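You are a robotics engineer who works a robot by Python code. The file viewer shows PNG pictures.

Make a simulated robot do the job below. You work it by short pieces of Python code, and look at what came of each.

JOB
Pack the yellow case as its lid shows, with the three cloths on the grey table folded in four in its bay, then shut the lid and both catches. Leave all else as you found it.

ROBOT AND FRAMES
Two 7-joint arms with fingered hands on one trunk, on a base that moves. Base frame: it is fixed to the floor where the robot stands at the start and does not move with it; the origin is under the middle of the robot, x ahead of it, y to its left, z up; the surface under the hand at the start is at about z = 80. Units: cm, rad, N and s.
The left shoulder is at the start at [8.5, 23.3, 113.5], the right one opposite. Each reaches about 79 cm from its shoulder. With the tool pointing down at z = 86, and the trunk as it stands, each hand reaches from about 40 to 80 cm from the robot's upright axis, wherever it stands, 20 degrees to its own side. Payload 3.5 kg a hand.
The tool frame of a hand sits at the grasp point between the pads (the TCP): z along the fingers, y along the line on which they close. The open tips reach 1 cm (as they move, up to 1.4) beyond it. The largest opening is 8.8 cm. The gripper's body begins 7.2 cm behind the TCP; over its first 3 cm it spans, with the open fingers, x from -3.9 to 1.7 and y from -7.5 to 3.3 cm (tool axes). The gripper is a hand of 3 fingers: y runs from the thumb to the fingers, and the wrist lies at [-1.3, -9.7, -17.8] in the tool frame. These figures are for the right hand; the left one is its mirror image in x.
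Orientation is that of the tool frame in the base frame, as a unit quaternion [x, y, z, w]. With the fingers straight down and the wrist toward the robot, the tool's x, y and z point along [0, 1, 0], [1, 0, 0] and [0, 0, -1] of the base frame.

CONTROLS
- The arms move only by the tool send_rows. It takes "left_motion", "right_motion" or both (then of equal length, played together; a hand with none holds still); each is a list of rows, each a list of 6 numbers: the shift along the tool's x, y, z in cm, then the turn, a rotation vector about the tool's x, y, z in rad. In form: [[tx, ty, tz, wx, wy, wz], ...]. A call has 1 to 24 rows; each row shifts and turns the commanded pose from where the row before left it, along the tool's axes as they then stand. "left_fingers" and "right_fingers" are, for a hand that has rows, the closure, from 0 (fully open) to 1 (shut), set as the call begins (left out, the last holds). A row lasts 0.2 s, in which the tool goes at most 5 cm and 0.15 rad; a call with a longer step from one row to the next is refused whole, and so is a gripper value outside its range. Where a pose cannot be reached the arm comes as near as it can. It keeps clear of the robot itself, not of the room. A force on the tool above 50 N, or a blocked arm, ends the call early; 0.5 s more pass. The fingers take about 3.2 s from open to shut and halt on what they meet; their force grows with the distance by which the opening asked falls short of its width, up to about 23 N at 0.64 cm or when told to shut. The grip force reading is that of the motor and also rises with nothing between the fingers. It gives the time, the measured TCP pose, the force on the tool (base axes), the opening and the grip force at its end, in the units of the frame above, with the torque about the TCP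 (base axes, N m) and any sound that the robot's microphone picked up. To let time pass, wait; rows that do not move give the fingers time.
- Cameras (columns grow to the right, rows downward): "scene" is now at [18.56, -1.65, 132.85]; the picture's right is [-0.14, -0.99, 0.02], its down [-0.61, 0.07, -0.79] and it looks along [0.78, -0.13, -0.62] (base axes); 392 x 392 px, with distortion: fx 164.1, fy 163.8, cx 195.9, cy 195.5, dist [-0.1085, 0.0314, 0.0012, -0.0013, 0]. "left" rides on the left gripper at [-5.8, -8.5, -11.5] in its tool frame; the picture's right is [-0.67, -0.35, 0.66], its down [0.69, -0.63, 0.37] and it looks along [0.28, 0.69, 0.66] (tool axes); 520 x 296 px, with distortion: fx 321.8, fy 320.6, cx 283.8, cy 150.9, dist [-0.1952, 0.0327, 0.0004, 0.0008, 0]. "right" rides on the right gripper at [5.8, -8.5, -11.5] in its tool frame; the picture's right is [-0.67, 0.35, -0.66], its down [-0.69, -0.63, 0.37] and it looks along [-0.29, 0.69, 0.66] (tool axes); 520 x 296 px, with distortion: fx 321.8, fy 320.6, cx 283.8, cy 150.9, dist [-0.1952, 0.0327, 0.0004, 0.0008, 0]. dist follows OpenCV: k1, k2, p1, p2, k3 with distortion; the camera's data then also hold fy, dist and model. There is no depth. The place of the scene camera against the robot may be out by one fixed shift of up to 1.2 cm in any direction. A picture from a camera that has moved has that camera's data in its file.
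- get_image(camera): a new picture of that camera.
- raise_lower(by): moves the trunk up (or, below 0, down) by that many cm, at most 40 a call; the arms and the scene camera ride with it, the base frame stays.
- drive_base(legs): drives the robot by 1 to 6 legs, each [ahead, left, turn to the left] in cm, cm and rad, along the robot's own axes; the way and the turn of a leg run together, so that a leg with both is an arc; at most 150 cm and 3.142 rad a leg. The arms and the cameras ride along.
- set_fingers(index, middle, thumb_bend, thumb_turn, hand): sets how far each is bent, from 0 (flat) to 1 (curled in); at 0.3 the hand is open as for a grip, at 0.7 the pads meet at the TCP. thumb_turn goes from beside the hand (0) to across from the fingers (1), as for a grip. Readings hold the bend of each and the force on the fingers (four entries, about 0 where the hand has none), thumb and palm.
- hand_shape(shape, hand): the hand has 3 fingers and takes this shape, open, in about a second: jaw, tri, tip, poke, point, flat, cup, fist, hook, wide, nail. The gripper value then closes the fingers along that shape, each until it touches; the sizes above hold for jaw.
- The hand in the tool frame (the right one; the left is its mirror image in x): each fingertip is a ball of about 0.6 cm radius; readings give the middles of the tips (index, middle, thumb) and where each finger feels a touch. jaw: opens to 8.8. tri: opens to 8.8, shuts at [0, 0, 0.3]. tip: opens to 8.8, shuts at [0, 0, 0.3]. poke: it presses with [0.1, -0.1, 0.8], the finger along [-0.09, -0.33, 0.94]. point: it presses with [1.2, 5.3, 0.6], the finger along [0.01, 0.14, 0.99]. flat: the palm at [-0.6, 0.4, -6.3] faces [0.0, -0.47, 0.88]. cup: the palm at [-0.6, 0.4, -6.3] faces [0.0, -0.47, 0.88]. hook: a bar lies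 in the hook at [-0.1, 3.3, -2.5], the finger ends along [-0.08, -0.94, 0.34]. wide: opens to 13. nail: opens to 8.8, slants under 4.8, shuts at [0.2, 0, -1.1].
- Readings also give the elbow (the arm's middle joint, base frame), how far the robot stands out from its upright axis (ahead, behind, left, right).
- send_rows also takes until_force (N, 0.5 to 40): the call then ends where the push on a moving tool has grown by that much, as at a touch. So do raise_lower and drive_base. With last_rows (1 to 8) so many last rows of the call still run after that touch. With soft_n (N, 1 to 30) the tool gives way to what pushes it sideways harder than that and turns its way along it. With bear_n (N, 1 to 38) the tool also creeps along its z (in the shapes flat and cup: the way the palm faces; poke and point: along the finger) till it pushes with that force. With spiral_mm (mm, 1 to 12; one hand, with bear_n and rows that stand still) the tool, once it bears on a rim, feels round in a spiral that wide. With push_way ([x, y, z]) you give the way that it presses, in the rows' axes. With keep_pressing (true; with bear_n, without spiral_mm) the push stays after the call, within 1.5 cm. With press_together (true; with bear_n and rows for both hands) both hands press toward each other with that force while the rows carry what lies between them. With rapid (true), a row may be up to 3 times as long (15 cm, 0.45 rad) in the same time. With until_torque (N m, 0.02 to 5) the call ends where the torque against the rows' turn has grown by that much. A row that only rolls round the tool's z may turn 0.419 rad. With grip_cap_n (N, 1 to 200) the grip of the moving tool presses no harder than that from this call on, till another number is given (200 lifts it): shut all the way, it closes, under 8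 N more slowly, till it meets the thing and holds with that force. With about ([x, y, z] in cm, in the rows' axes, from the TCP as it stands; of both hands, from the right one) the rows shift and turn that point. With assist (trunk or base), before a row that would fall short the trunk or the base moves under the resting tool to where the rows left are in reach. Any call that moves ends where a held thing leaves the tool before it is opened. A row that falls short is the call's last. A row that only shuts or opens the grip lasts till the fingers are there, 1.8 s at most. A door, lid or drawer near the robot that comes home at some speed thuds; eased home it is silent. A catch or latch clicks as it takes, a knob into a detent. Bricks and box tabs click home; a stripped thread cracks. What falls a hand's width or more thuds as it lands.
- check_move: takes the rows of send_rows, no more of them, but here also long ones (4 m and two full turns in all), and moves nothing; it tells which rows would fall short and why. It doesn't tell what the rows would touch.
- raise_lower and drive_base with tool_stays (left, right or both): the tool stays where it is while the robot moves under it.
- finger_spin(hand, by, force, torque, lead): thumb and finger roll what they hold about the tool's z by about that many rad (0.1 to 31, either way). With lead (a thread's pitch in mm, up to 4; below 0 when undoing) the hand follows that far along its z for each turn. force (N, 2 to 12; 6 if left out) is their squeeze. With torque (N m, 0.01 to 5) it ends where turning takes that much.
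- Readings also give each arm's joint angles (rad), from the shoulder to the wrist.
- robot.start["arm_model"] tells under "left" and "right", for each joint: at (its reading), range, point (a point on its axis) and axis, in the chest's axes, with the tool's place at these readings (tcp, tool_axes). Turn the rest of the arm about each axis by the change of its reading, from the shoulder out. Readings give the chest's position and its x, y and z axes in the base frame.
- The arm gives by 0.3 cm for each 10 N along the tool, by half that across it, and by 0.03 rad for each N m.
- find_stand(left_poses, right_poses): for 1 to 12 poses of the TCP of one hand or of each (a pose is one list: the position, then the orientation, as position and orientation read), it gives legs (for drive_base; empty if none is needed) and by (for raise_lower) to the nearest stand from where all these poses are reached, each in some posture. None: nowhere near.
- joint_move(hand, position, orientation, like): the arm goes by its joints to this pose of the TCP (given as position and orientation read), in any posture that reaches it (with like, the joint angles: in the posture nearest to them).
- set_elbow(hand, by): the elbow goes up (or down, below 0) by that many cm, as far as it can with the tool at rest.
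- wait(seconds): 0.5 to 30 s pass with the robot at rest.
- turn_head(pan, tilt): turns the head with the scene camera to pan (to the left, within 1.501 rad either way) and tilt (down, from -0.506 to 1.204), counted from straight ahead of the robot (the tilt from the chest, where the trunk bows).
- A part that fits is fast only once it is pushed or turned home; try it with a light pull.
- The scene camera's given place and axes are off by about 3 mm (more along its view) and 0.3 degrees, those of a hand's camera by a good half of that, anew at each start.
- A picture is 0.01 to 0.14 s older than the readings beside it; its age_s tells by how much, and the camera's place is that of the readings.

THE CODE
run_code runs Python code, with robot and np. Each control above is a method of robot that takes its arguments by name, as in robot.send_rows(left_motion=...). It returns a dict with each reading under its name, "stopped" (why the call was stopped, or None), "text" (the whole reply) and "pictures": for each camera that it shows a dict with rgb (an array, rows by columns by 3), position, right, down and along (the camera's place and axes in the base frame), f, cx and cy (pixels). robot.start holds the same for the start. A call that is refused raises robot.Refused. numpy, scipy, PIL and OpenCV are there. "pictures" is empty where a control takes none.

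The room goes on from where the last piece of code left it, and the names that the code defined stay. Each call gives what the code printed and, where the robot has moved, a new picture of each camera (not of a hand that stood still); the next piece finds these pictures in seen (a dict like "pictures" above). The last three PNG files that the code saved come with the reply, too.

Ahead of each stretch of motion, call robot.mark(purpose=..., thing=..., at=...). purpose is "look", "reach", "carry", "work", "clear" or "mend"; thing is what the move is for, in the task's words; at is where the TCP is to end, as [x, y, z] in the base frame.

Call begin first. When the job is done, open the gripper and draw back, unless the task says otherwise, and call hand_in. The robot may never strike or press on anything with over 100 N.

Request:
begin()

```text
The code runs in /workdir/runs/start0.
time: 0.0
left_position: [46.58, 3.9, 105.33]
left_orientation: [0.707, 0.707, 0.0, -0.001]
left_ft_force: [0.0, 0.0, 0.0]
left_wrist_torque: [0.0, 0.0, 0.0]
left_finger_gap: 8.78
left_finger_force: 0.1
left_shape: jaw
left_bend: [0.3, 0.3, 0.3, 0.97]
left_finger forces: [0.0, 0.0, 0.1, 0.0, 0.0, 0.0]
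left_fingertips: [[-0.45, 4.88, 0.19], [0.86, 5.0, 0.32], [0.03, -4.96, 0.16]]
left_joint angles: [1.874, 0.869, -1.201, 2.077, 1.897, -1.997, 2.264]
left_elbow: [35.6, 33.9, 121.6]
right_position: [37.62, -43.5, 95.43]
right_orientation: [0.707, 0.707, -0.001, -0.001]
right_ft_force: [0.0, 0.0, 0.0]
right_wrist_torque: [0.0, 0.0, 0.0]
right_finger_gap: 8.75
right_finger_force: 0.1
right_shape: jaw
right_bend: [0.3, 0.3, 0.3, 0.97]
right_finger forces: [0.0, 0.0, 0.0, 0.1, 0.0, 0.1]
right_fingertips: [[0.63, 4.97, 0.31], [-0.95, 5.03, 0.32], [-0.02, -5.04, 0.02]]
right_joint angles: [0.723, 2.34, -1.004, 2.314, 1.571, -0.375, 0.752]
right_elbow: [4.3, -47.8, 129.9]
trunk travel left (down, up): [-19.8, 25.7]
robot x, y, heading: [-0.01, 0.15, -0.001]
stands out: [53.0, 25.0, 40.0, 55.0]
chest position: [2.55, -0.13, 111.93]
chest axes: [[0.9843, 0.0002, -0.1765], [0.0, 1.0, 0.0011], [0.1765, -0.0011, 0.9843]]
head pan, tilt: [-0.148, 0.49]
at 0 s; pictures: scene, right, left
```

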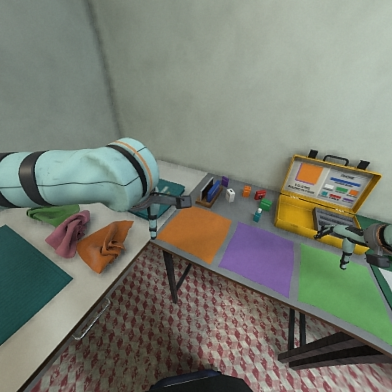

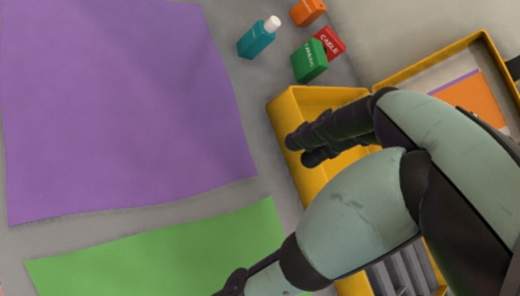

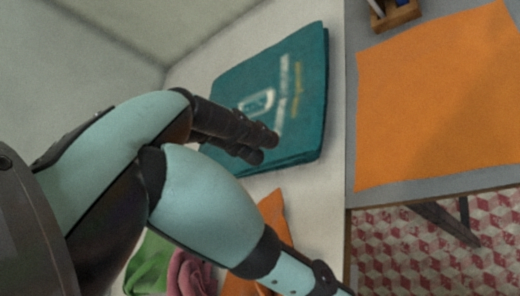

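```python
import numpy as np, cv2, os
from PIL import Image
print(robot.start.keys())
for k,v in robot.start['pictures'].items():
    print(k,{a:(b if a!='rgb' else b.shape) for a,b in v.items()})
print(robot.start['arm_model'])
def up(p,box=None,s=3,name='a.png'):
    im=Image.fromarray(p['rgb'])
    if box: im=im.crop(box)
    im=im.resize((int(im.width*s),int(im.height*s)),Image.LANCZOS); im.save(name)
p=robot.get_image(camera='scene')
print(p.keys())
up(robot.start['pictures']['scene'],None,3,'a.png')
up(robot.start['pictures']['scene'],(180,140,392,270),6,'b.png')
```

```text
dict_keys(['stopped', 'text', 'time', 'left_position', 'left_orientation', 'left_ft_force', 'left_wrist_torque', 'left_finger_gap', 'left_finger_force', 'left_shape', 'left_bend', 'left_finger forces', 'left_fingertips', 'left_joint angles', 'left_elbow', 'right_position', 'right_orientation', 'right_ft_force', 'right_wrist_torque', 'right_finger_gap', 'right_finger_force', 'right_shape', 'right_bend', 'right_finger forces', 'right_fingertips', 'right_joint angles', 'right_elbow', 'trunk travel left (down, up)', 'robot x, y, heading', 'stands out', 'chest position', 'chest axes', 'head pan, tilt', 'pictures', 'arm_model'])
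scene {'position': array([ 18.56,  -1.65, 132.85]), 'right': array([-0.1446, -0.9892,  0.0248]), 'down': array([-0.6138,  0.07  , -0.7864]), 'along': array([ 0.7761, -0.129 , -0.6172]), 'f': 164.1, 'cx': 195.9, 'cy': 195.5, 'fy': 163.8, 'dist': array([-0.1085,  0.0314,  0.0012, -0.0013,  0.    ]), 'model': 'radial', 'age_s': 0.021, 'rgb': (392, 392, 3)}
right {'position': array([ 29.18, -37.71, 107.01]), 'right': array([ 0.3509, -0.6698,  0.6544]), 'down': array([-0.6295, -0.6861, -0.3648]), 'along': array([ 0.6933, -0.2839, -0.6624]), 'f': 321.8, 'cx': 283.8, 'cy': 150.9, 'fy': 320.6, 'dist': array([-0.1952,  0.0327,  0.0004,  0.0008,  0.    ]), 'model': 'radial', 'age_s': 0.042, 'rgb': (296, 520, 3)}
left {'position': array([ 38.09,  -1.97, 116.83]), 'right': array([-0.3494, -0.669 , -0.6561]), 'down': array([-0.631 ,  0.6857, -0.363 ]), 'along': array([ 0.6926,  0.2871, -0.6616]), 'f': 321.8, 'cx': 283.8, 'cy': 150.9, 'fy': 320.6, 'dist': array([-0.1952,  0.0327,  0.0004,  0.0008,  0.    ]), 'model': 'radial', 'age_s': 0.052, 'rgb': (296, 520, 3)}
{'left': {'at': [1.87518, 0.86935, -1.19991, 2.07694, 1.89647, -1.99718, 2.26299], 'range': [[-1.15192, 2.96706], [-0.40143, 2.56563], [-2.56563, 2.56563], [0.03491, 2.51327], [-2.86234, 2.86234], [-2.86234, 2.86234], [-3.00197, 3.00197]], 'point': [[3.69, 17.43, 0.06], [5.58, 23.41, 2.53], [12.83, 27.39, 6.16], [30.82, 34.09, 15.34], [32.76, 24.82, 16.87], [31.49, 5.43, 17.23], [35.52, 5.42, 13.5]], 'axis': [[0.0006, -0.9557, -0.2944], [-0.3021, -0.2809, 0.911], [-0.8026, -0.4407, -0.4021], [0.468, -0.0472, -0.8825], [0.0656, 0.9977, -0.0186], [-0.8199, 0.5524, -0.1504], [-0.7341, 0.0008, 0.6791]], 'slides': [False, False, False, False, False, False, False], 'tcp': [44.18, 4.14, 1.45], 'tool_axes': [[-0.0001, 1.0, -0.0012],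 [0.9841, 0.0003, 0.1776], [0.1776, -0.0012, -0.9841]]}, 'right': {'at': [0.72187, 2.34066, -1.00287, 2.31343, 1.57045, -0.37472, 0.75259], 'range': [[-1.15192, 2.96706], [-0.40143, 2.56563], [-2.56563, 2.56563], [0.03491, 2.51327], [-2.86234, 2.86234], [-2.86234, 2.86234], [-3.00197, 3.00197]], 'point': [[3.68, -17.17, 0.1], [4.99, -23.77, 0.59], [2.27, -30.55, 5.9], [-1.47, -47.6, 18.06], [7.58, -48.26, 14.94], [24.43, -44.51, 6.01], [28.47, -44.52, 2.27]], 'axis': [[-0.001, -0.955, 0.2966], [-0.749, -0.1958, -0.633], [-0.3009, -0.7506, 0.5882], [0.3139, 0.5045, 0.8043], [0.8669, 0.1933, -0.4596], [0.7691, -0.6318, 0.0965], [0.734, -0.002, -0.6792]], 'slides': [False, False, False, False, False, False, False], 'tcp': [37.12, -43.28, -9.78], 'tool_axes': [[0.0001, 1.0, -0.0028], [0.9841, 0.0004, 0.1775], [0.1775, -0.0028, -0.9841]]}}
dict_keys(['stopped', 'text', 'taken', 'pictures'])
at 0 s; pictures: a.png, b.png
```

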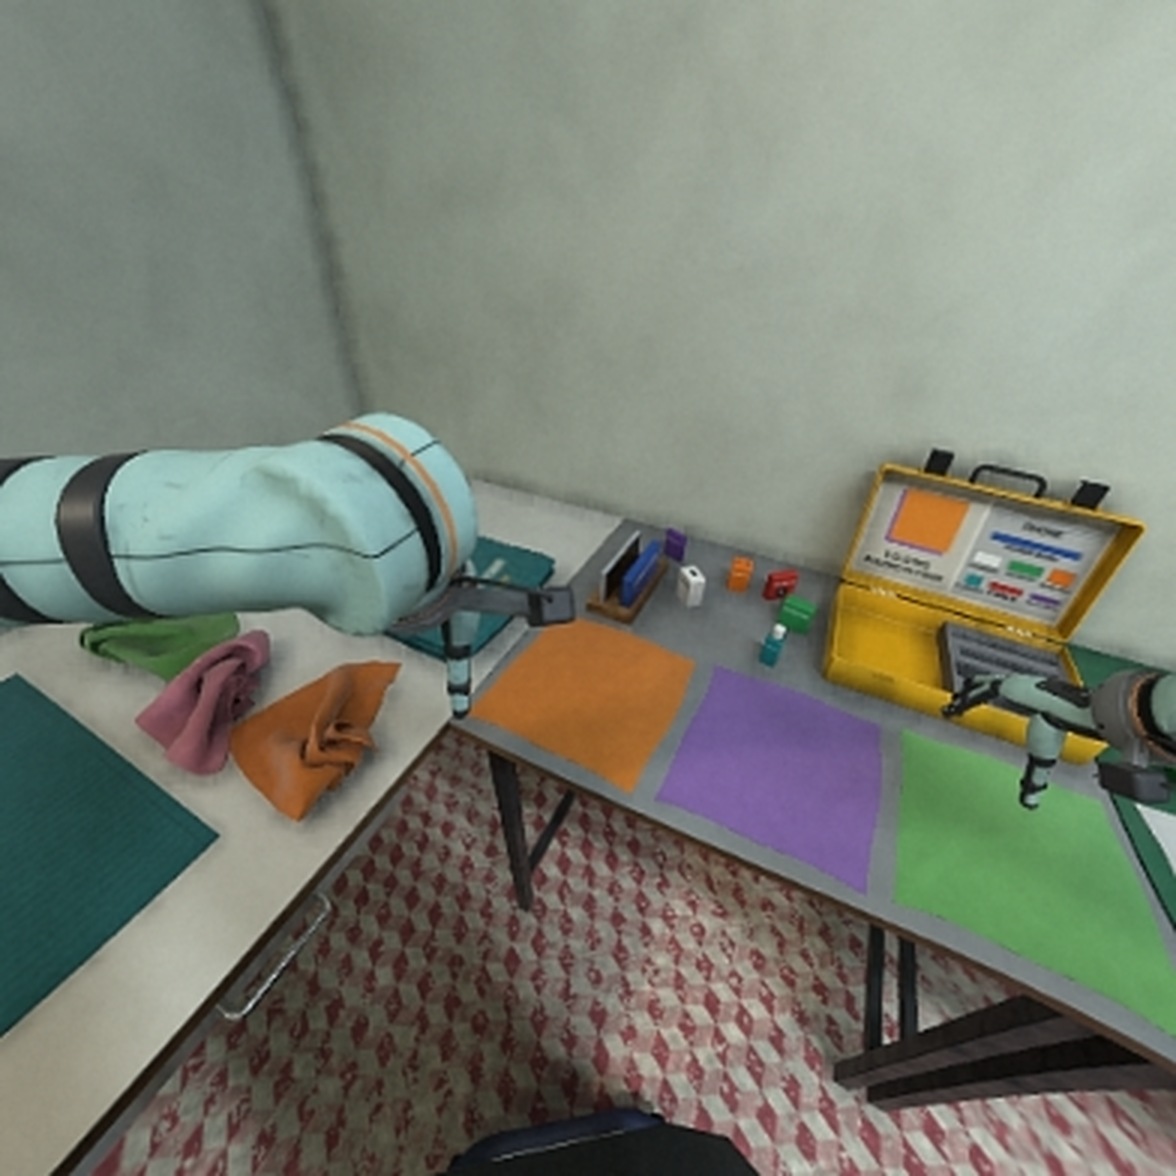

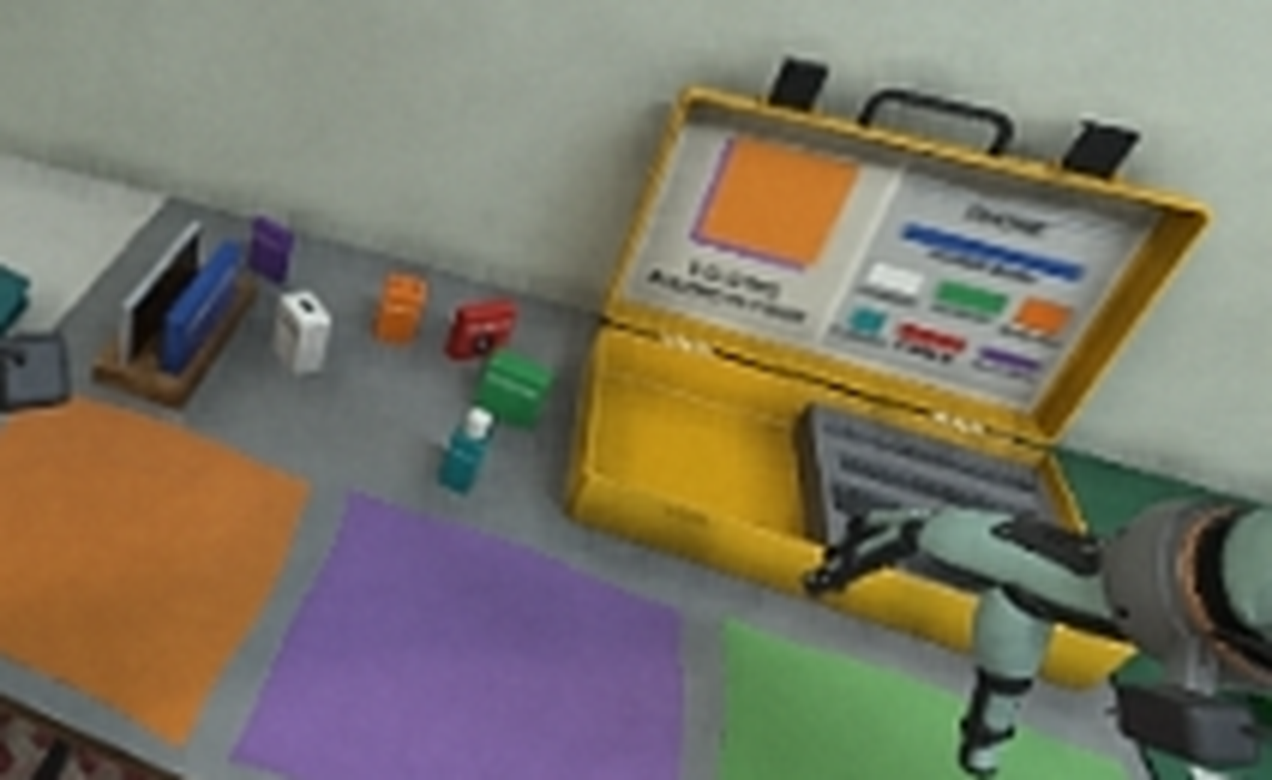

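```python
from scipy.spatial.transform import Rotation as Rot
np.set_printoptions(precision=2,suppress=True,linewidth=150)
def K_(p): return np.array([[p['f'],0,p['cx']],[0,p.get('fy',p['f']),p['cy']],[0,0,1.]])
def R_(p): return np.array([p['right'],p['down'],p['along']],float)
def ray(p,uv):
    uv=np.array(uv,float).reshape(-1,1,2)
    n=cv2.undistortPointsIter(uv,K_(p),np.array(p['dist'],float),None,None,(cv2.TERM_CRITERIA_COUNT|cv2.TERM_CRITERIA_EPS,100,1e-9)).reshape(-1,2)
    d=np.c_[n,np.ones(len(n))]@R_(p)
    return d/np.linalg.norm(d,axis=1,keepdims=True)
def bp(p,uv,z):
    d=ray(p,uv); o=np.array(p['position'],float)
    t=(np.array(z)-o[2])/d[:,2]
    return (o+d*t[:,None]).squeeze()
def proj(p,X):
    X=np.array(X,float).reshape(-1,3)
    c=(X-np.array(p['position']))@R_(p).T
    x=c[:,0]/c[:,2]; y=c[:,1]/c[:,2]; r2=x*x+y*y
    k1,k2,p1,p2,k3=p['dist']
    rad=1+k1*r2+k2*r2*r2+k3*r2**3
    u=x*rad+2*p1*x*y+p2*(r2+2*x*x); v=y*rad+p1*(r2+2*y*y)+2*p2*x*y
    out=np.c_[p['f']*u+p['cx'],p.get('fy',p['f'])*v+p['cy']]
    out[c[:,2]<=0.1]=-1e4
    return out
def tri(obs):
    A=np.zeros((3,3));b=np.zeros(3);L=[]
    for p,uv in obs:
        d=ray(p,uv)[0];o=np.array(p['position'],float);M=np.eye(3)-np.outer(d,d);A+=M;b+=M@o;L.append((M,o))
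    X=np.linalg.solve(A,b)
    return X,[round(float(np.linalg.norm(M@(X-o))),2) for M,o in L]
def top(p,z,xr,yr,s=8,name=None,grid=10):
    # picture: up=+x, left=+y
    xs=np.arange(xr[1],xr[0],-1/s); ys=np.arange(yr[1],yr[0],-1/s)
    Y,X=np.meshgrid(ys,xs)
    uv=proj(p,np.c_[X.ravel(),Y.ravel(),np.full(X.size,z)]).astype(np.float32)
    im=cv2.remap(p['rgb'],uv[:,0].reshape(X.shape),uv[:,1].reshape(X.shape),cv2.INTER_CUBIC)
    im=np.ascontiguousarray(im)
    if grid:
        ov=im.copy()
        for x in range(int(np.ceil(xr[0]/grid)*grid),int(xr[1])+1,grid):
            r=int(round((xr[1]-x)*s)); cv2.line(ov,(0,r),(im.shape[1],r),(255,255,255),1); cv2.putText(im,str(x),(2,r-2),0,0.45,(0,255,255),1);cv2.putText(ov,str(x),(2,r-2),0,0.45,(0,255,255),1)
        for y in range(int(np.ceil(yr[0]/grid)*grid),int(yr[1])+1,grid):
            c=int(round((yr[1]-y)*s)); cv2.line(ov,(c,0),(c,im.shape[0]),(255,255,255),1); cv2.putText(im,str(y),(c+2,12),0,0.45,(0,255,255),1);cv2.putText(ov,str(y),(c+2,12),0,0.45,(0,255,255),1)
        im=cv2.addWeighted(ov,0.35,im,0.65,0)
    if name: Image.fromarray(im).save(name)
    return im
S0=robot.start['pictures']
top(S0['scene'],80,(0,110),(-90,50),8,'a.png')
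top(S0['right'],80,(0,110),(-90,50),8,'b.png')
top(S0['left'],80,(0,110),(-90,50),8,'c.png')
```

```text
at 0 s; pictures: a.png, b.png, c.png
```

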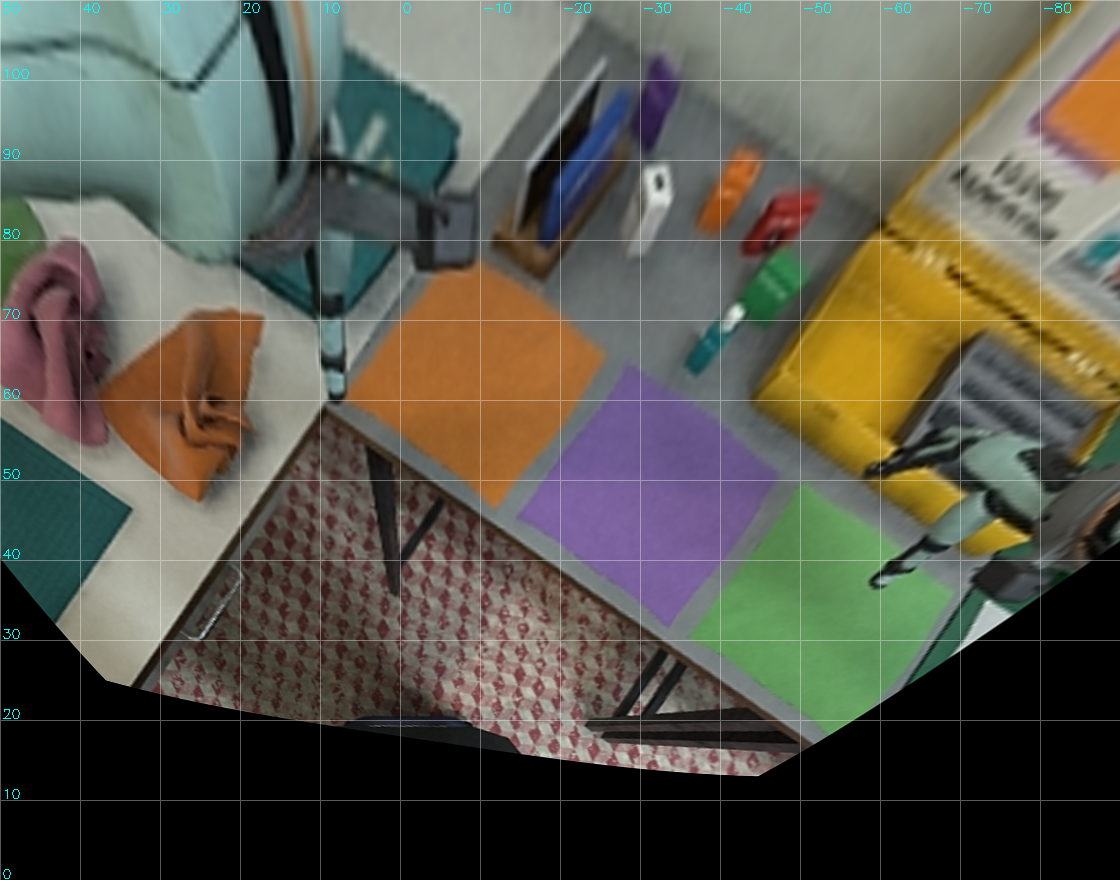

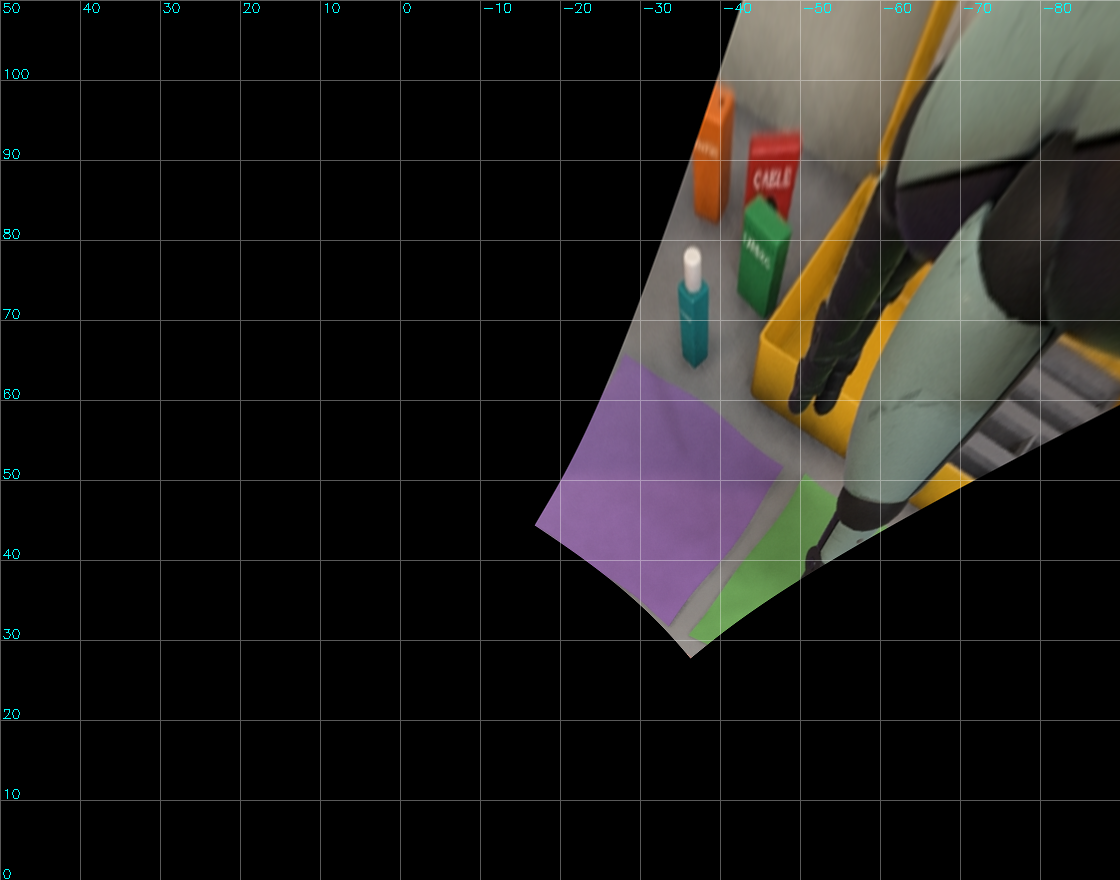

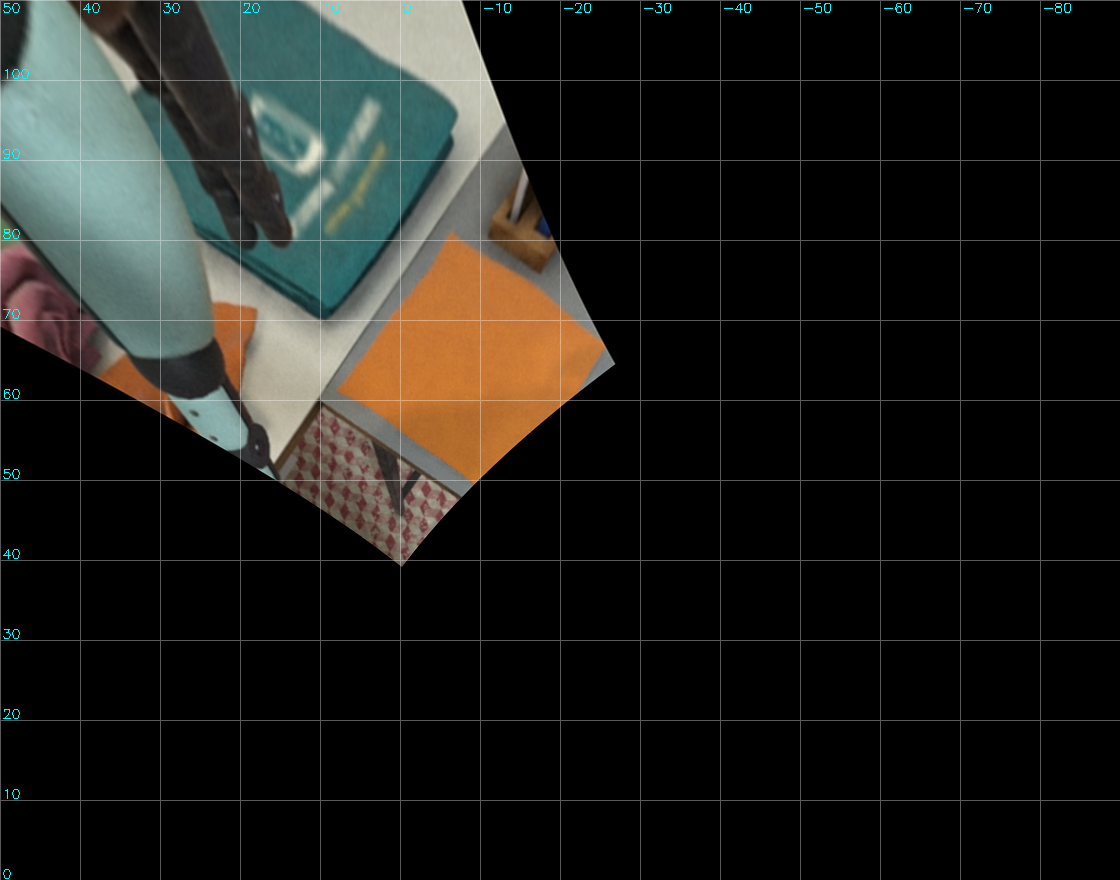

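```python
robot.mark(purpose='look',thing='yellow case and grey table',at=[37.6,-43.5,95.4])
r=robot.turn_head(pan=-0.95,tilt=0.6)
print(r['text'])
S1=robot.get_image(camera='scene')['pictures']['scene']
up(S1,None,3,'a.png')
```

```text
time: 1.5
left_position: [46.56, 3.9, 105.33]
left_orientation: [0.707, 0.707, -0.001, -0.002]
left_ft_force: [0.5, 1.1, 0.2]
left_wrist_torque: [-0.14, 0.06, -0.1]
left_finger_gap: 8.78
left_finger_force: 0.0
left_shape: jaw
left_bend: [0.3, 0.3, 0.3, 0.97]
left_finger forces: [0.0, 0.1, 0.1, 0.0, 0.0, 0.0]
left_fingertips: [[-0.45, 4.88, 0.19], [0.86, 5.0, 0.32], [0.03, -4.96, 0.16]]
left_joint angles: [1.876, 0.869, -1.201, 2.077, 1.899, -1.998, 2.264]
left_elbow: [35.6, 33.9, 121.7]
right_position: [37.65, -43.48, 95.44]
right_orientation: [0.707, 0.707, -0.001, -0.001]
right_ft_force: [0.1, -0.4, 0.0]
right_wrist_torque: [0.05, 0.07, 0.0]
right_finger_gap: 8.78
right_finger_force: 0.0
right_shape: jaw
right_bend: [0.3, 0.3, 0.3, 0.97]
right_finger forces: [0.0, 0.0, 0.1, 0.0, 0.1, 0.1]
right_fingertips: [[0.63, 4.97, 0.31], [-0.95, 5.03, 0.32], [-0.02, -5.04, 0.02]]
right_joint angles: [0.721, 2.339, -1.0, 2.313, 1.576, -0.377, 0.749]
right_elbow: [4.3, -47.8, 129.9]
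trunk travel left (down, up): [-19.8, 25.7]
robot x, y, heading: [-0.01, 0.15, -0.001]
stands out: [53.0, 25.0, 39.0, 55.0]
chest position: [2.55, -0.13, 111.93]
chest axes: [[0.9843, 0.0002, -0.1765], [0.0, 1.0, 0.0012], [0.1765, -0.0012, 0.9843]]
head pan, tilt: [-0.948, 0.599]
at 2 s; pictures: scene, a.png
```

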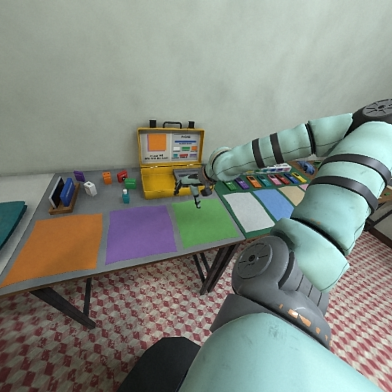

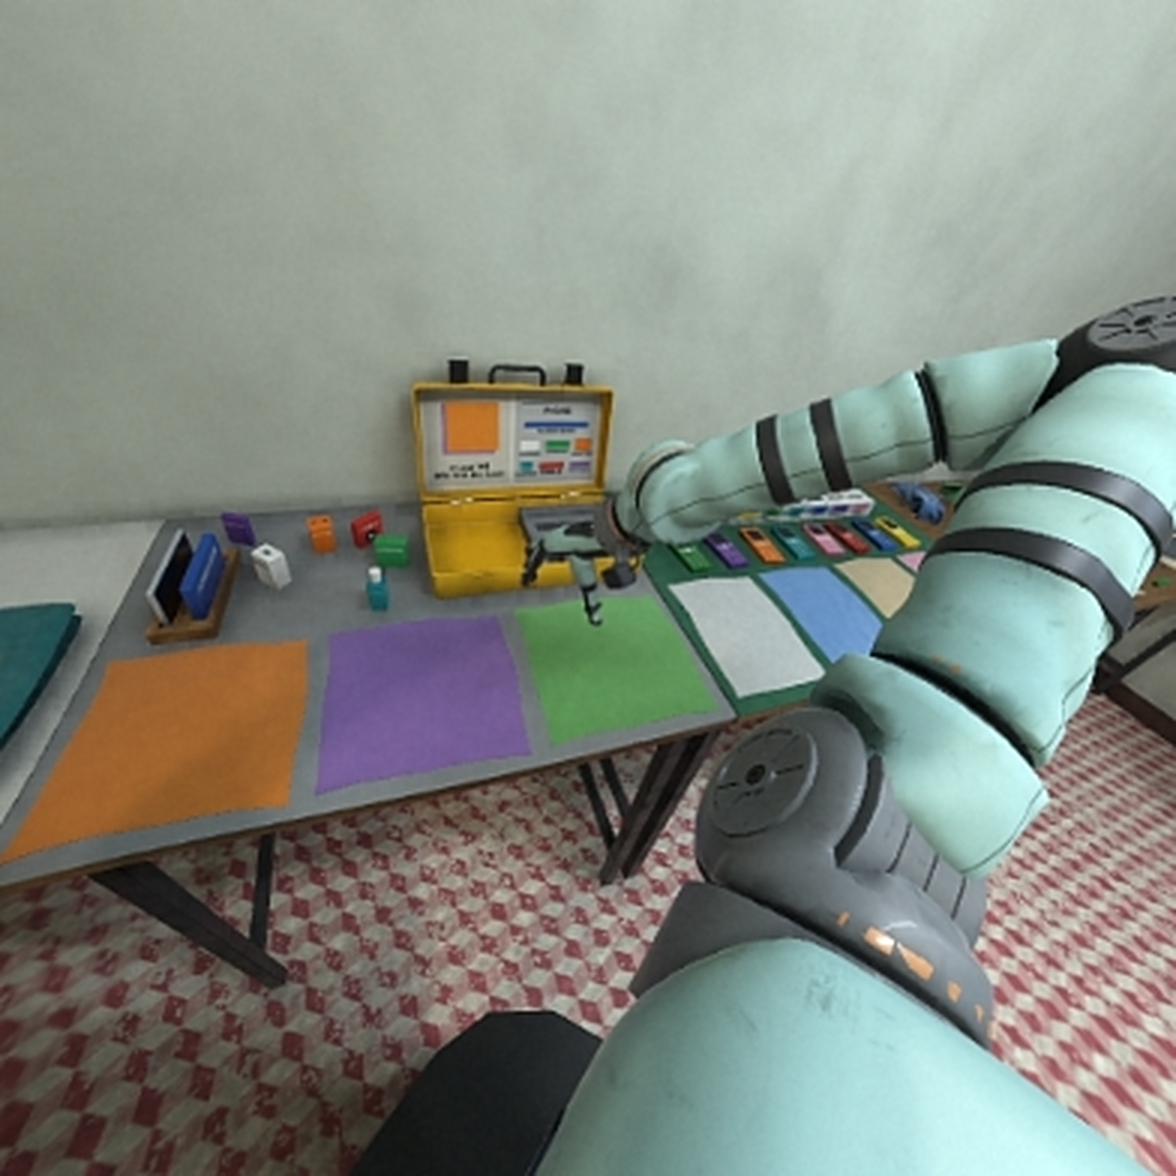

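```python
# table edge
e=bp(S1,[[10/3,884/3],[730/3,716/3],[300/3,815/3]],80); print(e)
e0=bp(S0['scene'],[[453/3,722/3],[1170/3,1053/3]],80); print(e0)
for E in (e,e0):
    d=E[0]-E[1]; print(np.arctan2(-d[0],d[1]))
TH=-0.61
def mkT(th):
    return Rot.from_euler('z',th).as_matrix()
RT=mkT(TH)
def toT(X): return np.array(X,float)@RT
def toB(U): return np.array(U,float)@RT.T
def camT(p):
    q=dict(p)
    for k in ('position','right','down','along'): q[k]=toT(p[k])
    return q
top(camT(S1),80,(20,110),(-70,60),9,'a.png')
top(camT(S0['scene']),80,(20,110),(-70,60),9,'b.png')
up(S1,(125,110,225,205),10,'c.png')
```

```text
[[ 57.38   6.99  80.  ]
 [ 15.04 -55.25  80.  ]
 [ 44.57 -12.21  80.  ]]
[[ 58.92   8.69  80.  ]
 [ 17.38 -51.94  80.  ]]
-0.5973414061145846
-0.6007531689382327
at 2 s; pictures: a.png, b.png, c.png
```

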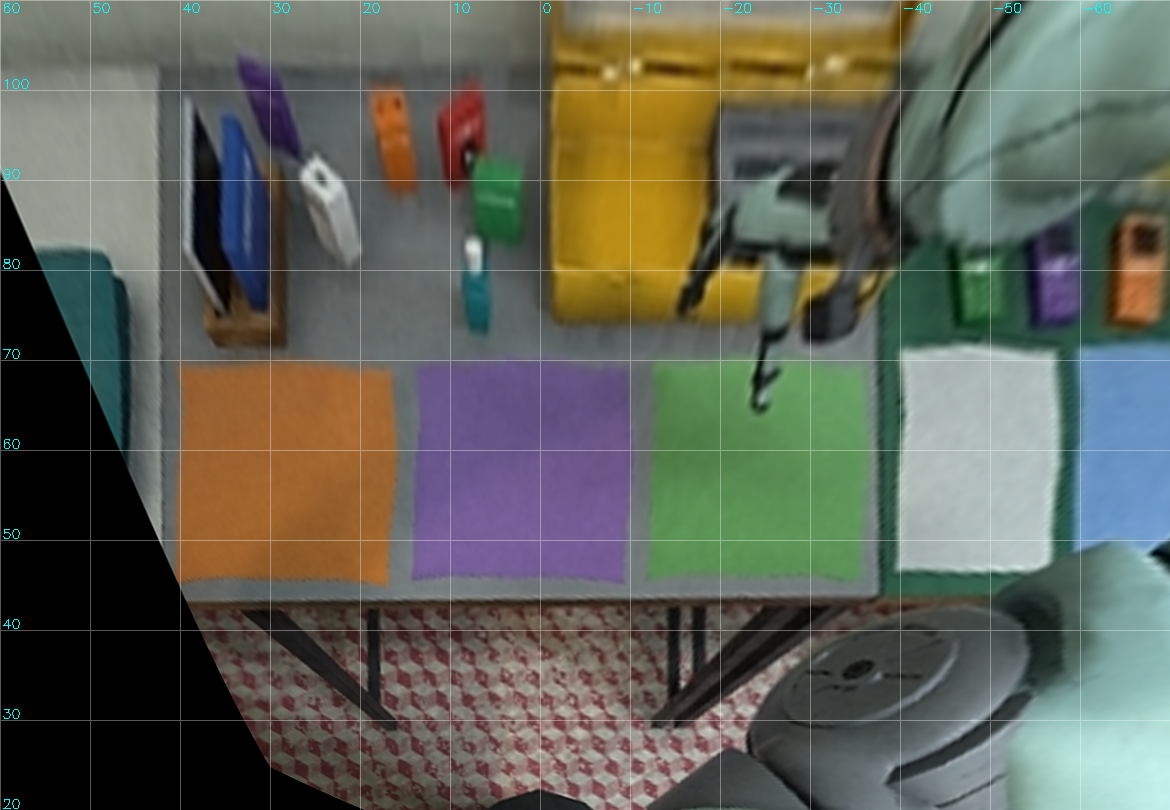

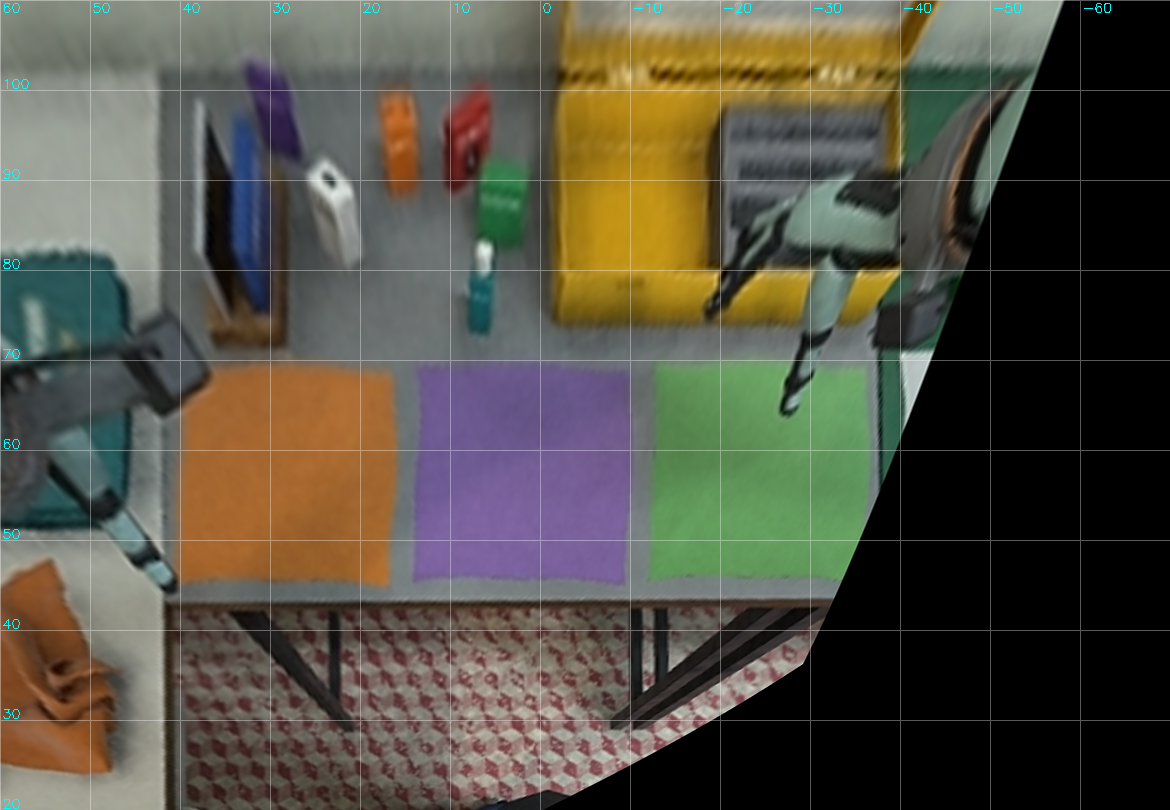

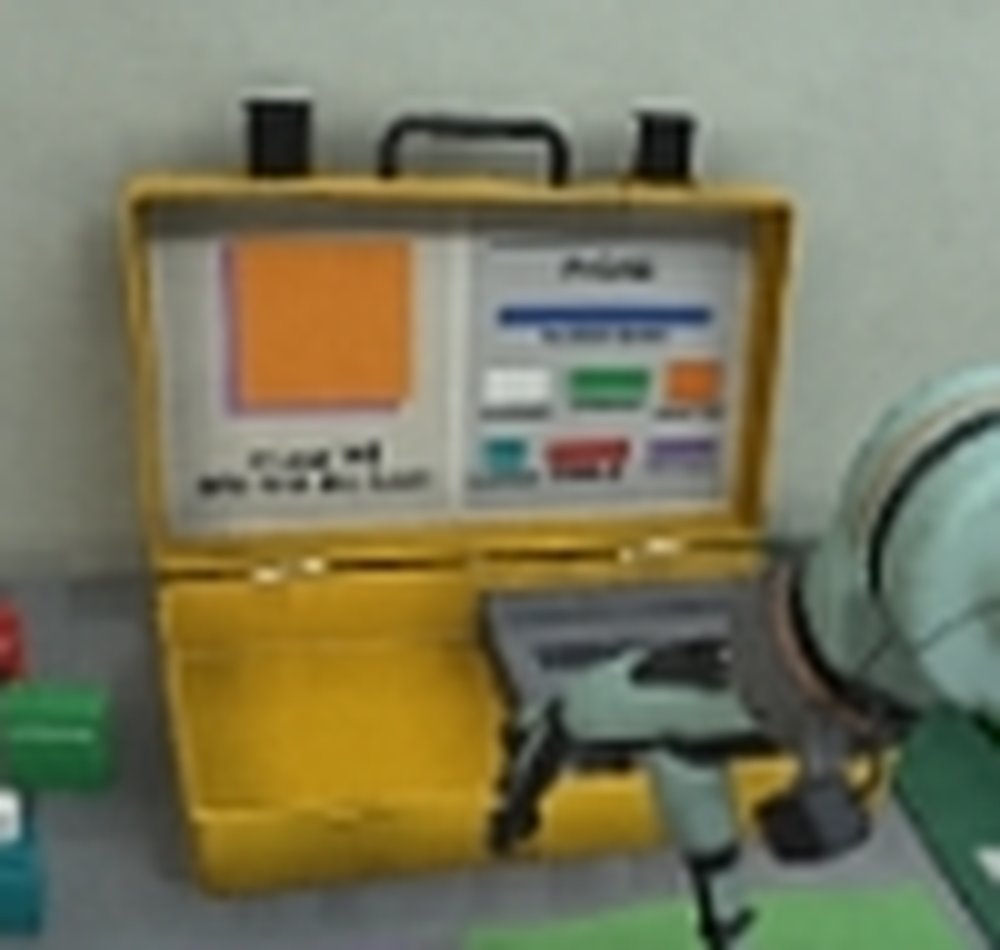

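```python
TH=-0.60; RT=mkT(TH)
AM=robot.start['arm_model']
def fk(h,q,pts=False):
    m=AM[h]; R=np.eye(3); t=np.zeros(3); P=[];A=[]
    for i in range(7):
        a=np.array(m['axis'][i]); a=a/np.linalg.norm(a); p=np.array(m['point'][i])
        P.append(R@p+t); A.append(R@a)
        Ri=Rot.from_rotvec(a*(q[i]-m['at'][i])).as_matrix()
        t=R@(p-Ri@p)+t; R=R@Ri
    pos=R@np.array(m['tcp'])+t; Rt=R@np.array(m['tool_axes']).T
    return (pos,Rt,np.array(P),np.array(A))
def ik(h,pos,Rt,q0,it=80,qref=None):
    m=AM[h]; lo,hi=np.array(m['range']).T; lo=lo+0.03; hi=hi-0.03; q=np.array(q0,float)
    for k in range(it):
        p,R,P,A=fk(h,q)
        e=np.r_[(pos-p)/30,Rot.from_matrix(Rt@R.T).as_rotvec()]
        if np.linalg.norm(e)<2e-4: break
        J=np.vstack([np.cross(A,p-P).T/30,A.T])
        w=np.ones(7)
        for _ in range(2):
            Jw=J*w
            dq=w*(Jw.T@np.linalg.solve(Jw@Jw.T+2e-3*np.eye(6),e))
            w=np.where(((q<=lo)&(dq<0))|((q>=hi)&(dq>0)),0,w)
        dq*=min(1,0.3/max(1e-9,np.abs(dq).max()))
        q=np.clip(q+dq,lo,hi)
    return q,np.linalg.norm(e[:3])*30,np.linalg.norm(e[3:])
RDOWN=np.array([[0,1,0],[1,0,0],[0,0,-1.]]).T
def ori(yaw=0,pitch=0,roll=0):
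    # in table frame. yaw about z (left +); pitch>0: fingers point forward (away from robot); roll>0: fingers point to the left
    return Rot.from_euler('z',yaw).as_matrix()@Rot.from_euler('y',-pitch).as_matrix()@Rot.from_euler('x',roll).as_matrix()@RDOWN
CH=np.array(robot.start['chest axes']).T; CP=np.array([2.55,0,111.93])
def reach(h,U,Rt,stand=(0,0),dz=0,q0=None):
    p=CH.T@(np.array(U,float)-np.array([stand[0],stand[1],dz])-CP); R=CH.T@Rt
    q,ep,er=ik(h,p,R,AM[h]['at'] if q0 is None else q0)
    return q,ep,er
for h,vs in (('right',[-50,-35,-20,-10,0,10,20,30]),('left',[-30,-20,-10,0,10,20,35,50])):
    print(h,vs)
    for u in (30,35,40,45,55,65,70,75,80,85):
        print(u,[ '%4.1f'%(lambda r:r[1]+30*r[2])(reach(h,[u,v,80.5],ori())) for v in vs])
```

```text
right [-50, -35, -20, -10, 0, 10, 20, 30]
30 [' 0.0', ' 0.0', ' 7.6', '15.4', '24.3', '34.1', '42.6', '61.1']
35 [' 0.0', ' 0.0', ' 1.2', ' 0.0', ' 0.0', ' 0.0', '42.4', '55.8']
40 [' 0.0', ' 0.0', ' 0.0', ' 0.0', ' 0.0', ' 0.0', ' 0.0', ' 6.1']
45 [' 0.0', ' 0.0', ' 0.0', ' 0.0', ' 0.0', ' 0.0', ' 0.0', ' 6.6']
55 [' 0.0', ' 0.0', ' 0.0', ' 0.0', ' 0.0', ' 0.0', ' 0.0', ' 8.5']
65 [' 0.0', ' 0.0', ' 0.0', ' 0.0', ' 0.0', ' 0.0', ' 7.4', '16.1']
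70 [' 2.6', ' 0.0', ' 0.0', ' 0.0', ' 0.0', ' 4.7', '11.7', '21.4']
75 [' 8.6', ' 2.0', ' 0.0', ' 1.3', ' 4.8', ' 9.8', '16.0', '23.9']
80 ['14.6', ' 8.2', ' 6.1', ' 7.3', '10.4', '14.7', '20.9', '27.2']
85 ['20.4', '14.7', '12.7', '13.3', '14.8', '20.2', '24.8', '32.4']
left [-30, -20, -10, 0, 10, 20, 35, 50]
30 ['10.2', ' 0.0', ' 0.2', ' 0.6', ' 2.6', ' 5.3', ' 1.0', ' 0.0']
35 [' 9.2', ' 0.0', ' 0.0', ' 0.0', ' 0.0', ' 1.2', ' 0.0', ' 0.0']
40 [' 7.8', ' 0.0', ' 0.0', ' 0.0', ' 0.0', ' 0.0', ' 0.0', ' 0.0']
45 [' 6.9', ' 0.0', ' 0.0', ' 0.0', ' 0.0', ' 0.0', ' 0.0', ' 0.0']
55 [' 8.8', ' 0.0', ' 0.0', ' 0.0', ' 0.0', ' 0.0', ' 0.0', ' 0.0']
65 ['20.8', ' 7.4', ' 0.0', ' 0.0', ' 0.0', ' 0.0', ' 0.0', ' 0.0']
70 ['21.1', '11.5', ' 4.8', ' 0.0', ' 0.0', ' 0.0', ' 0.0', ' 2.4']
75 ['23.3', '15.9', ' 9.7', ' 4.7', ' 1.3', ' 0.0', ' 1.5', ' 7.6']
80 ['27.3', '20.5', '14.7', '10.3', ' 6.9', ' 6.5', ' 7.3', '14.5']
85 ['31.6', '25.2', '19.9', '15.9', '13.4', '13.3', '14.6', '20.5']
at 2 s; pictures: none, as the robot has not moved
```

```python
ST={'r':robot.start}
def upd(r):
    ST['r']=r
    return r
def base():
    x,y,h=ST['r']['robot x, y, heading']; U=toT([x,y,0]); return np.array([U[0],U[1],h-TH])
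def leg_to(u,v,hd=0):
    b=base(); d=np.array([u,v])-b[:2]; c,s=np.cos(b[2]),np.sin(b[2])
    d=np.array([c*d[0]+s*d[1],-s*d[0]+c*d[1]]); th=hd-b[2]
    if abs(th)>1e-4:
        V=np.array([[np.sin(th),-(1-np.cos(th))],[1-np.cos(th),np.sin(th)]])/th
        d=np.linalg.solve(V,d)
    return [float(d[0]),float(d[1]),float(th)]
def pose(h):
    r=ST['r']; return toT(r[h+'_position']),RT.T@Rot.from_quat(r[h+'_orientation']).as_matrix()
def ypr(R):
    y,p,r=Rot.from_matrix(R@RDOWN.T).as_euler('ZYX'); return np.array([y,-p,r])
def show(hs=('left','right')):
    r=ST['r']
    print('t',r['time'],'stopped',r['stopped'],'base',base(),'chest',toT(r['chest position']))
    for h in hs:
        p,R=pose(h); print(' ',h,p,'ypr',np.round(ypr(R),3).tolist(),'F',toT(r[h+'_ft_force']),'gap',r[h+'_finger_gap'],'grip',r[h+'_finger_force'],'ff',r[h+'_finger forces'],'elb',toT(r[h+'_elbow']))
    for l in r['text'].split('\n'):
        if not any(l.startswith(k) for k in ('time','left_','right_','trunk travel','robot x','stands out','chest','head pan')): print('  >>',l)
def cam(c): return camT(robot.get_image(camera=c)['pictures'][c])
def mark(p,t,U): robot.mark(purpose=p,thing=t,at=[float(x) for x in toB(U)])
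upd(r)
L=leg_to(10,-11); print(L)
mark('reach','green cloth',[47.6,-54.5,95.4])
upd(robot.drive_base(legs=[L])); show()
upd(robot.turn_head(pan=0.0,tilt=0.68)); show()
print(ST['r']['stands out'])
S2=cam('scene'); up(S2,None,3,'a.png'); top(S2,80,(20,110),(-70,60),9,'b.png')
```

```text
[6.459462384827039, -13.806553536273354, -0.599]
t 4.0 stopped None base [ 10.14 -11.21   0.01] chest [ 12.5  -11.29 111.92]
  left [ 56.48  -7.06 105.3 ] ypr [0.006, -0.003, 0.004] F [0.4  1.36 1.4 ] gap 8.78 grip 0.1 ff [0.0, 0.0, 0.0, 0.0, 0.0, 0.0] elb [ 45.32  23.02 121.7 ]
  right [ 47.77 -54.47  95.35] ypr [0.006, -0.004, 0.002] F [0.82 1.29 0.6 ] gap 8.78 grip 0.0 ff [0.0, 0.1, 0.0, 0.0, 0.1, 0.0] elb [ 14.44 -58.82 129.9 ]
t 5.7 stopped None base [ 10.15 -11.21   0.01] chest [ 12.46 -11.2  111.93]
  left [ 56.43  -6.95 105.33] ypr [0.006, -0.002, 0.001] F [0.2  1.47 0.2 ] gap 8.78 grip 0.1 ff [0.1, 0.1, 0.1, 0.0, 0.0, 0.0] elb [ 45.32  23.02 121.7 ]
  right [ 47.73 -54.4   95.43] ypr [0.006, -0.004, 0.0] F [-0.06  0.08  0.9 ] gap 8.78 grip 0.0 ff [0.0, 0.0, 0.1, 0.0, 0.0, 0.0] elb [ 14.44 -58.82 129.9 ]
[53.0, 26.0, 39.0, 55.0]
at 6 s; pictures: scene, right, left, a.png, b.png
```

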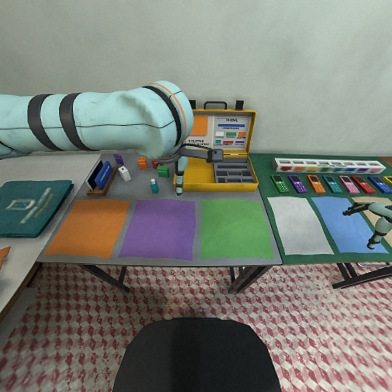

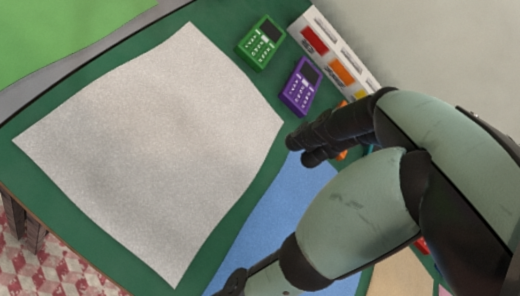

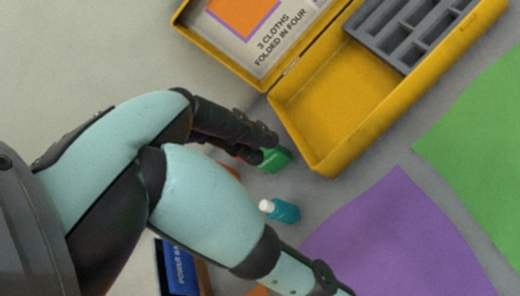

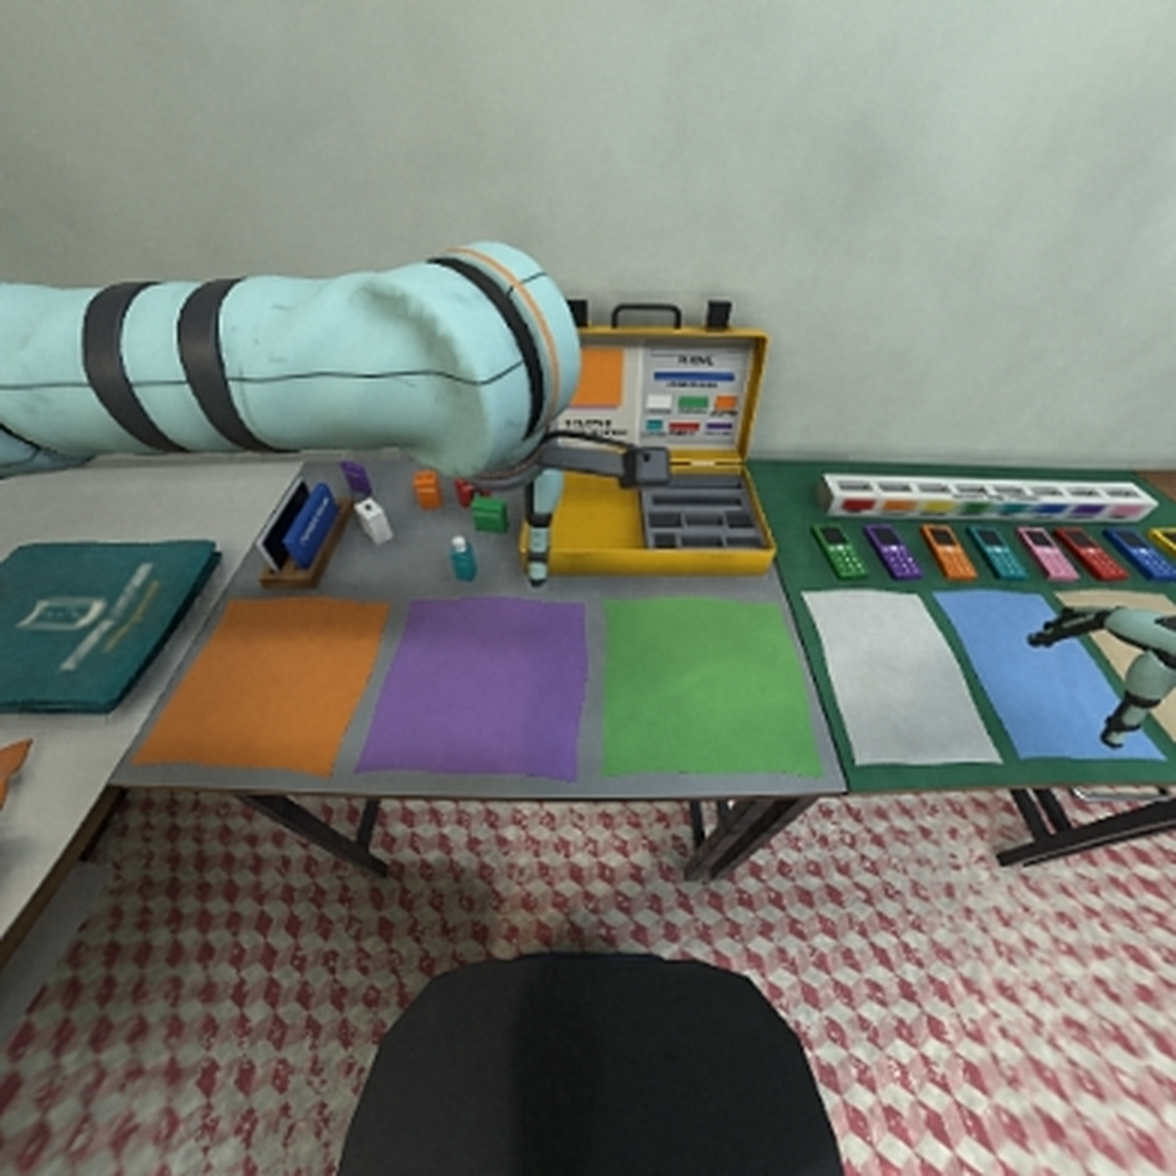

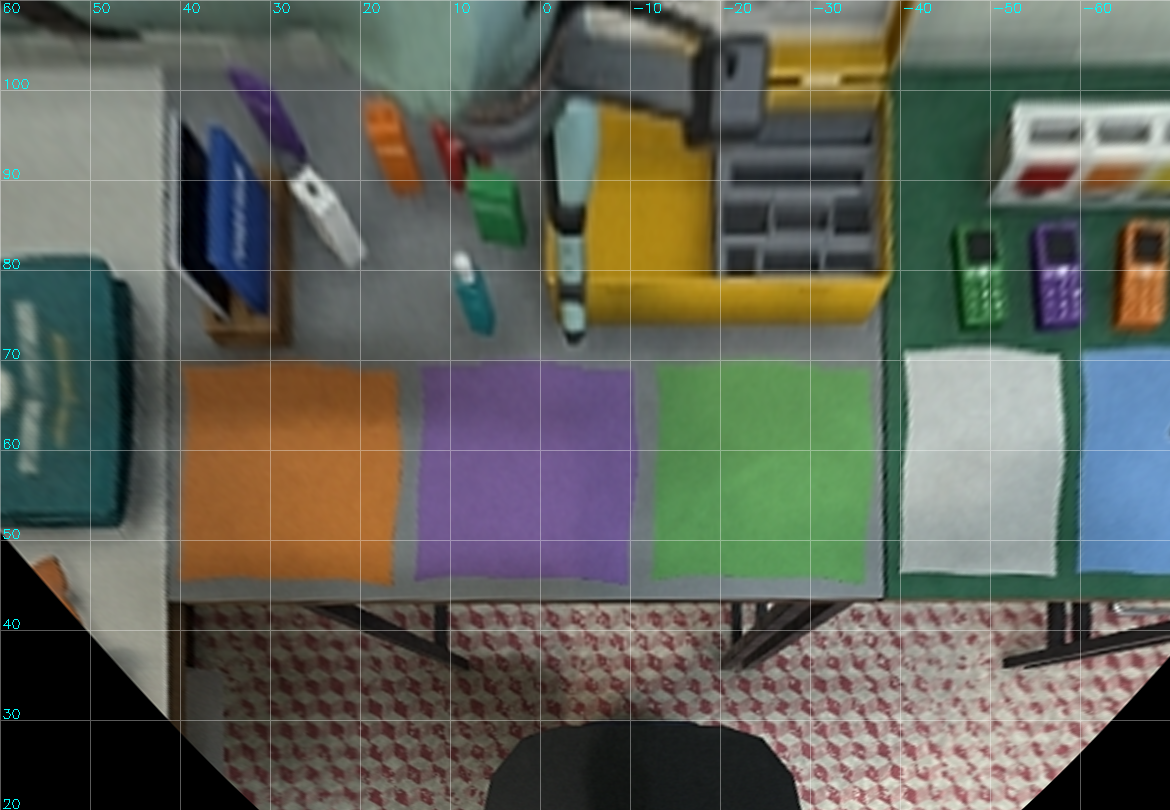

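```python
def cam(c,n=1):
    ps=[robot.get_image(camera=c)['pictures'][c] for _ in range(n)]
    p=camT(ps[-1])
    if n>1: p['rgb']=np.mean([q['rgb'].astype(float) for q in ps],0).round().astype(np.uint8)
    return p
a=cam('left');b=cam('left');print(np.abs(a['rgb'].astype(int)-b['rgb']).mean())
L2=cam('left',4);R2=cam('right',4);S2=cam('scene',4)
up(L2,None,2.6,'a.png')
i1=top(L2,80,(40,105),(-45,25),10,None,5); i2=top(S2,80,(40,105),(-45,25),10,None,5)
Image.fromarray(np.hstack([i1,i2])).save('b.png')
i1=top(R2,80,(40,95),(-70,-20),12,None,5); i2=top(S2,80,(40,95),(-70,-20),12,None,5)
Image.fromarray(np.hstack([i1,i2])).save('c.png')
print(S2['position'],L2['position'],R2['position'])
```

```text
5.124592862092862
[ 27.57 -11.16 131.09] [ 48.01 -12.85 116.84] [ 39.27 -48.64 107.03]
at 6 s; pictures: a.png, b.png, c.png
```

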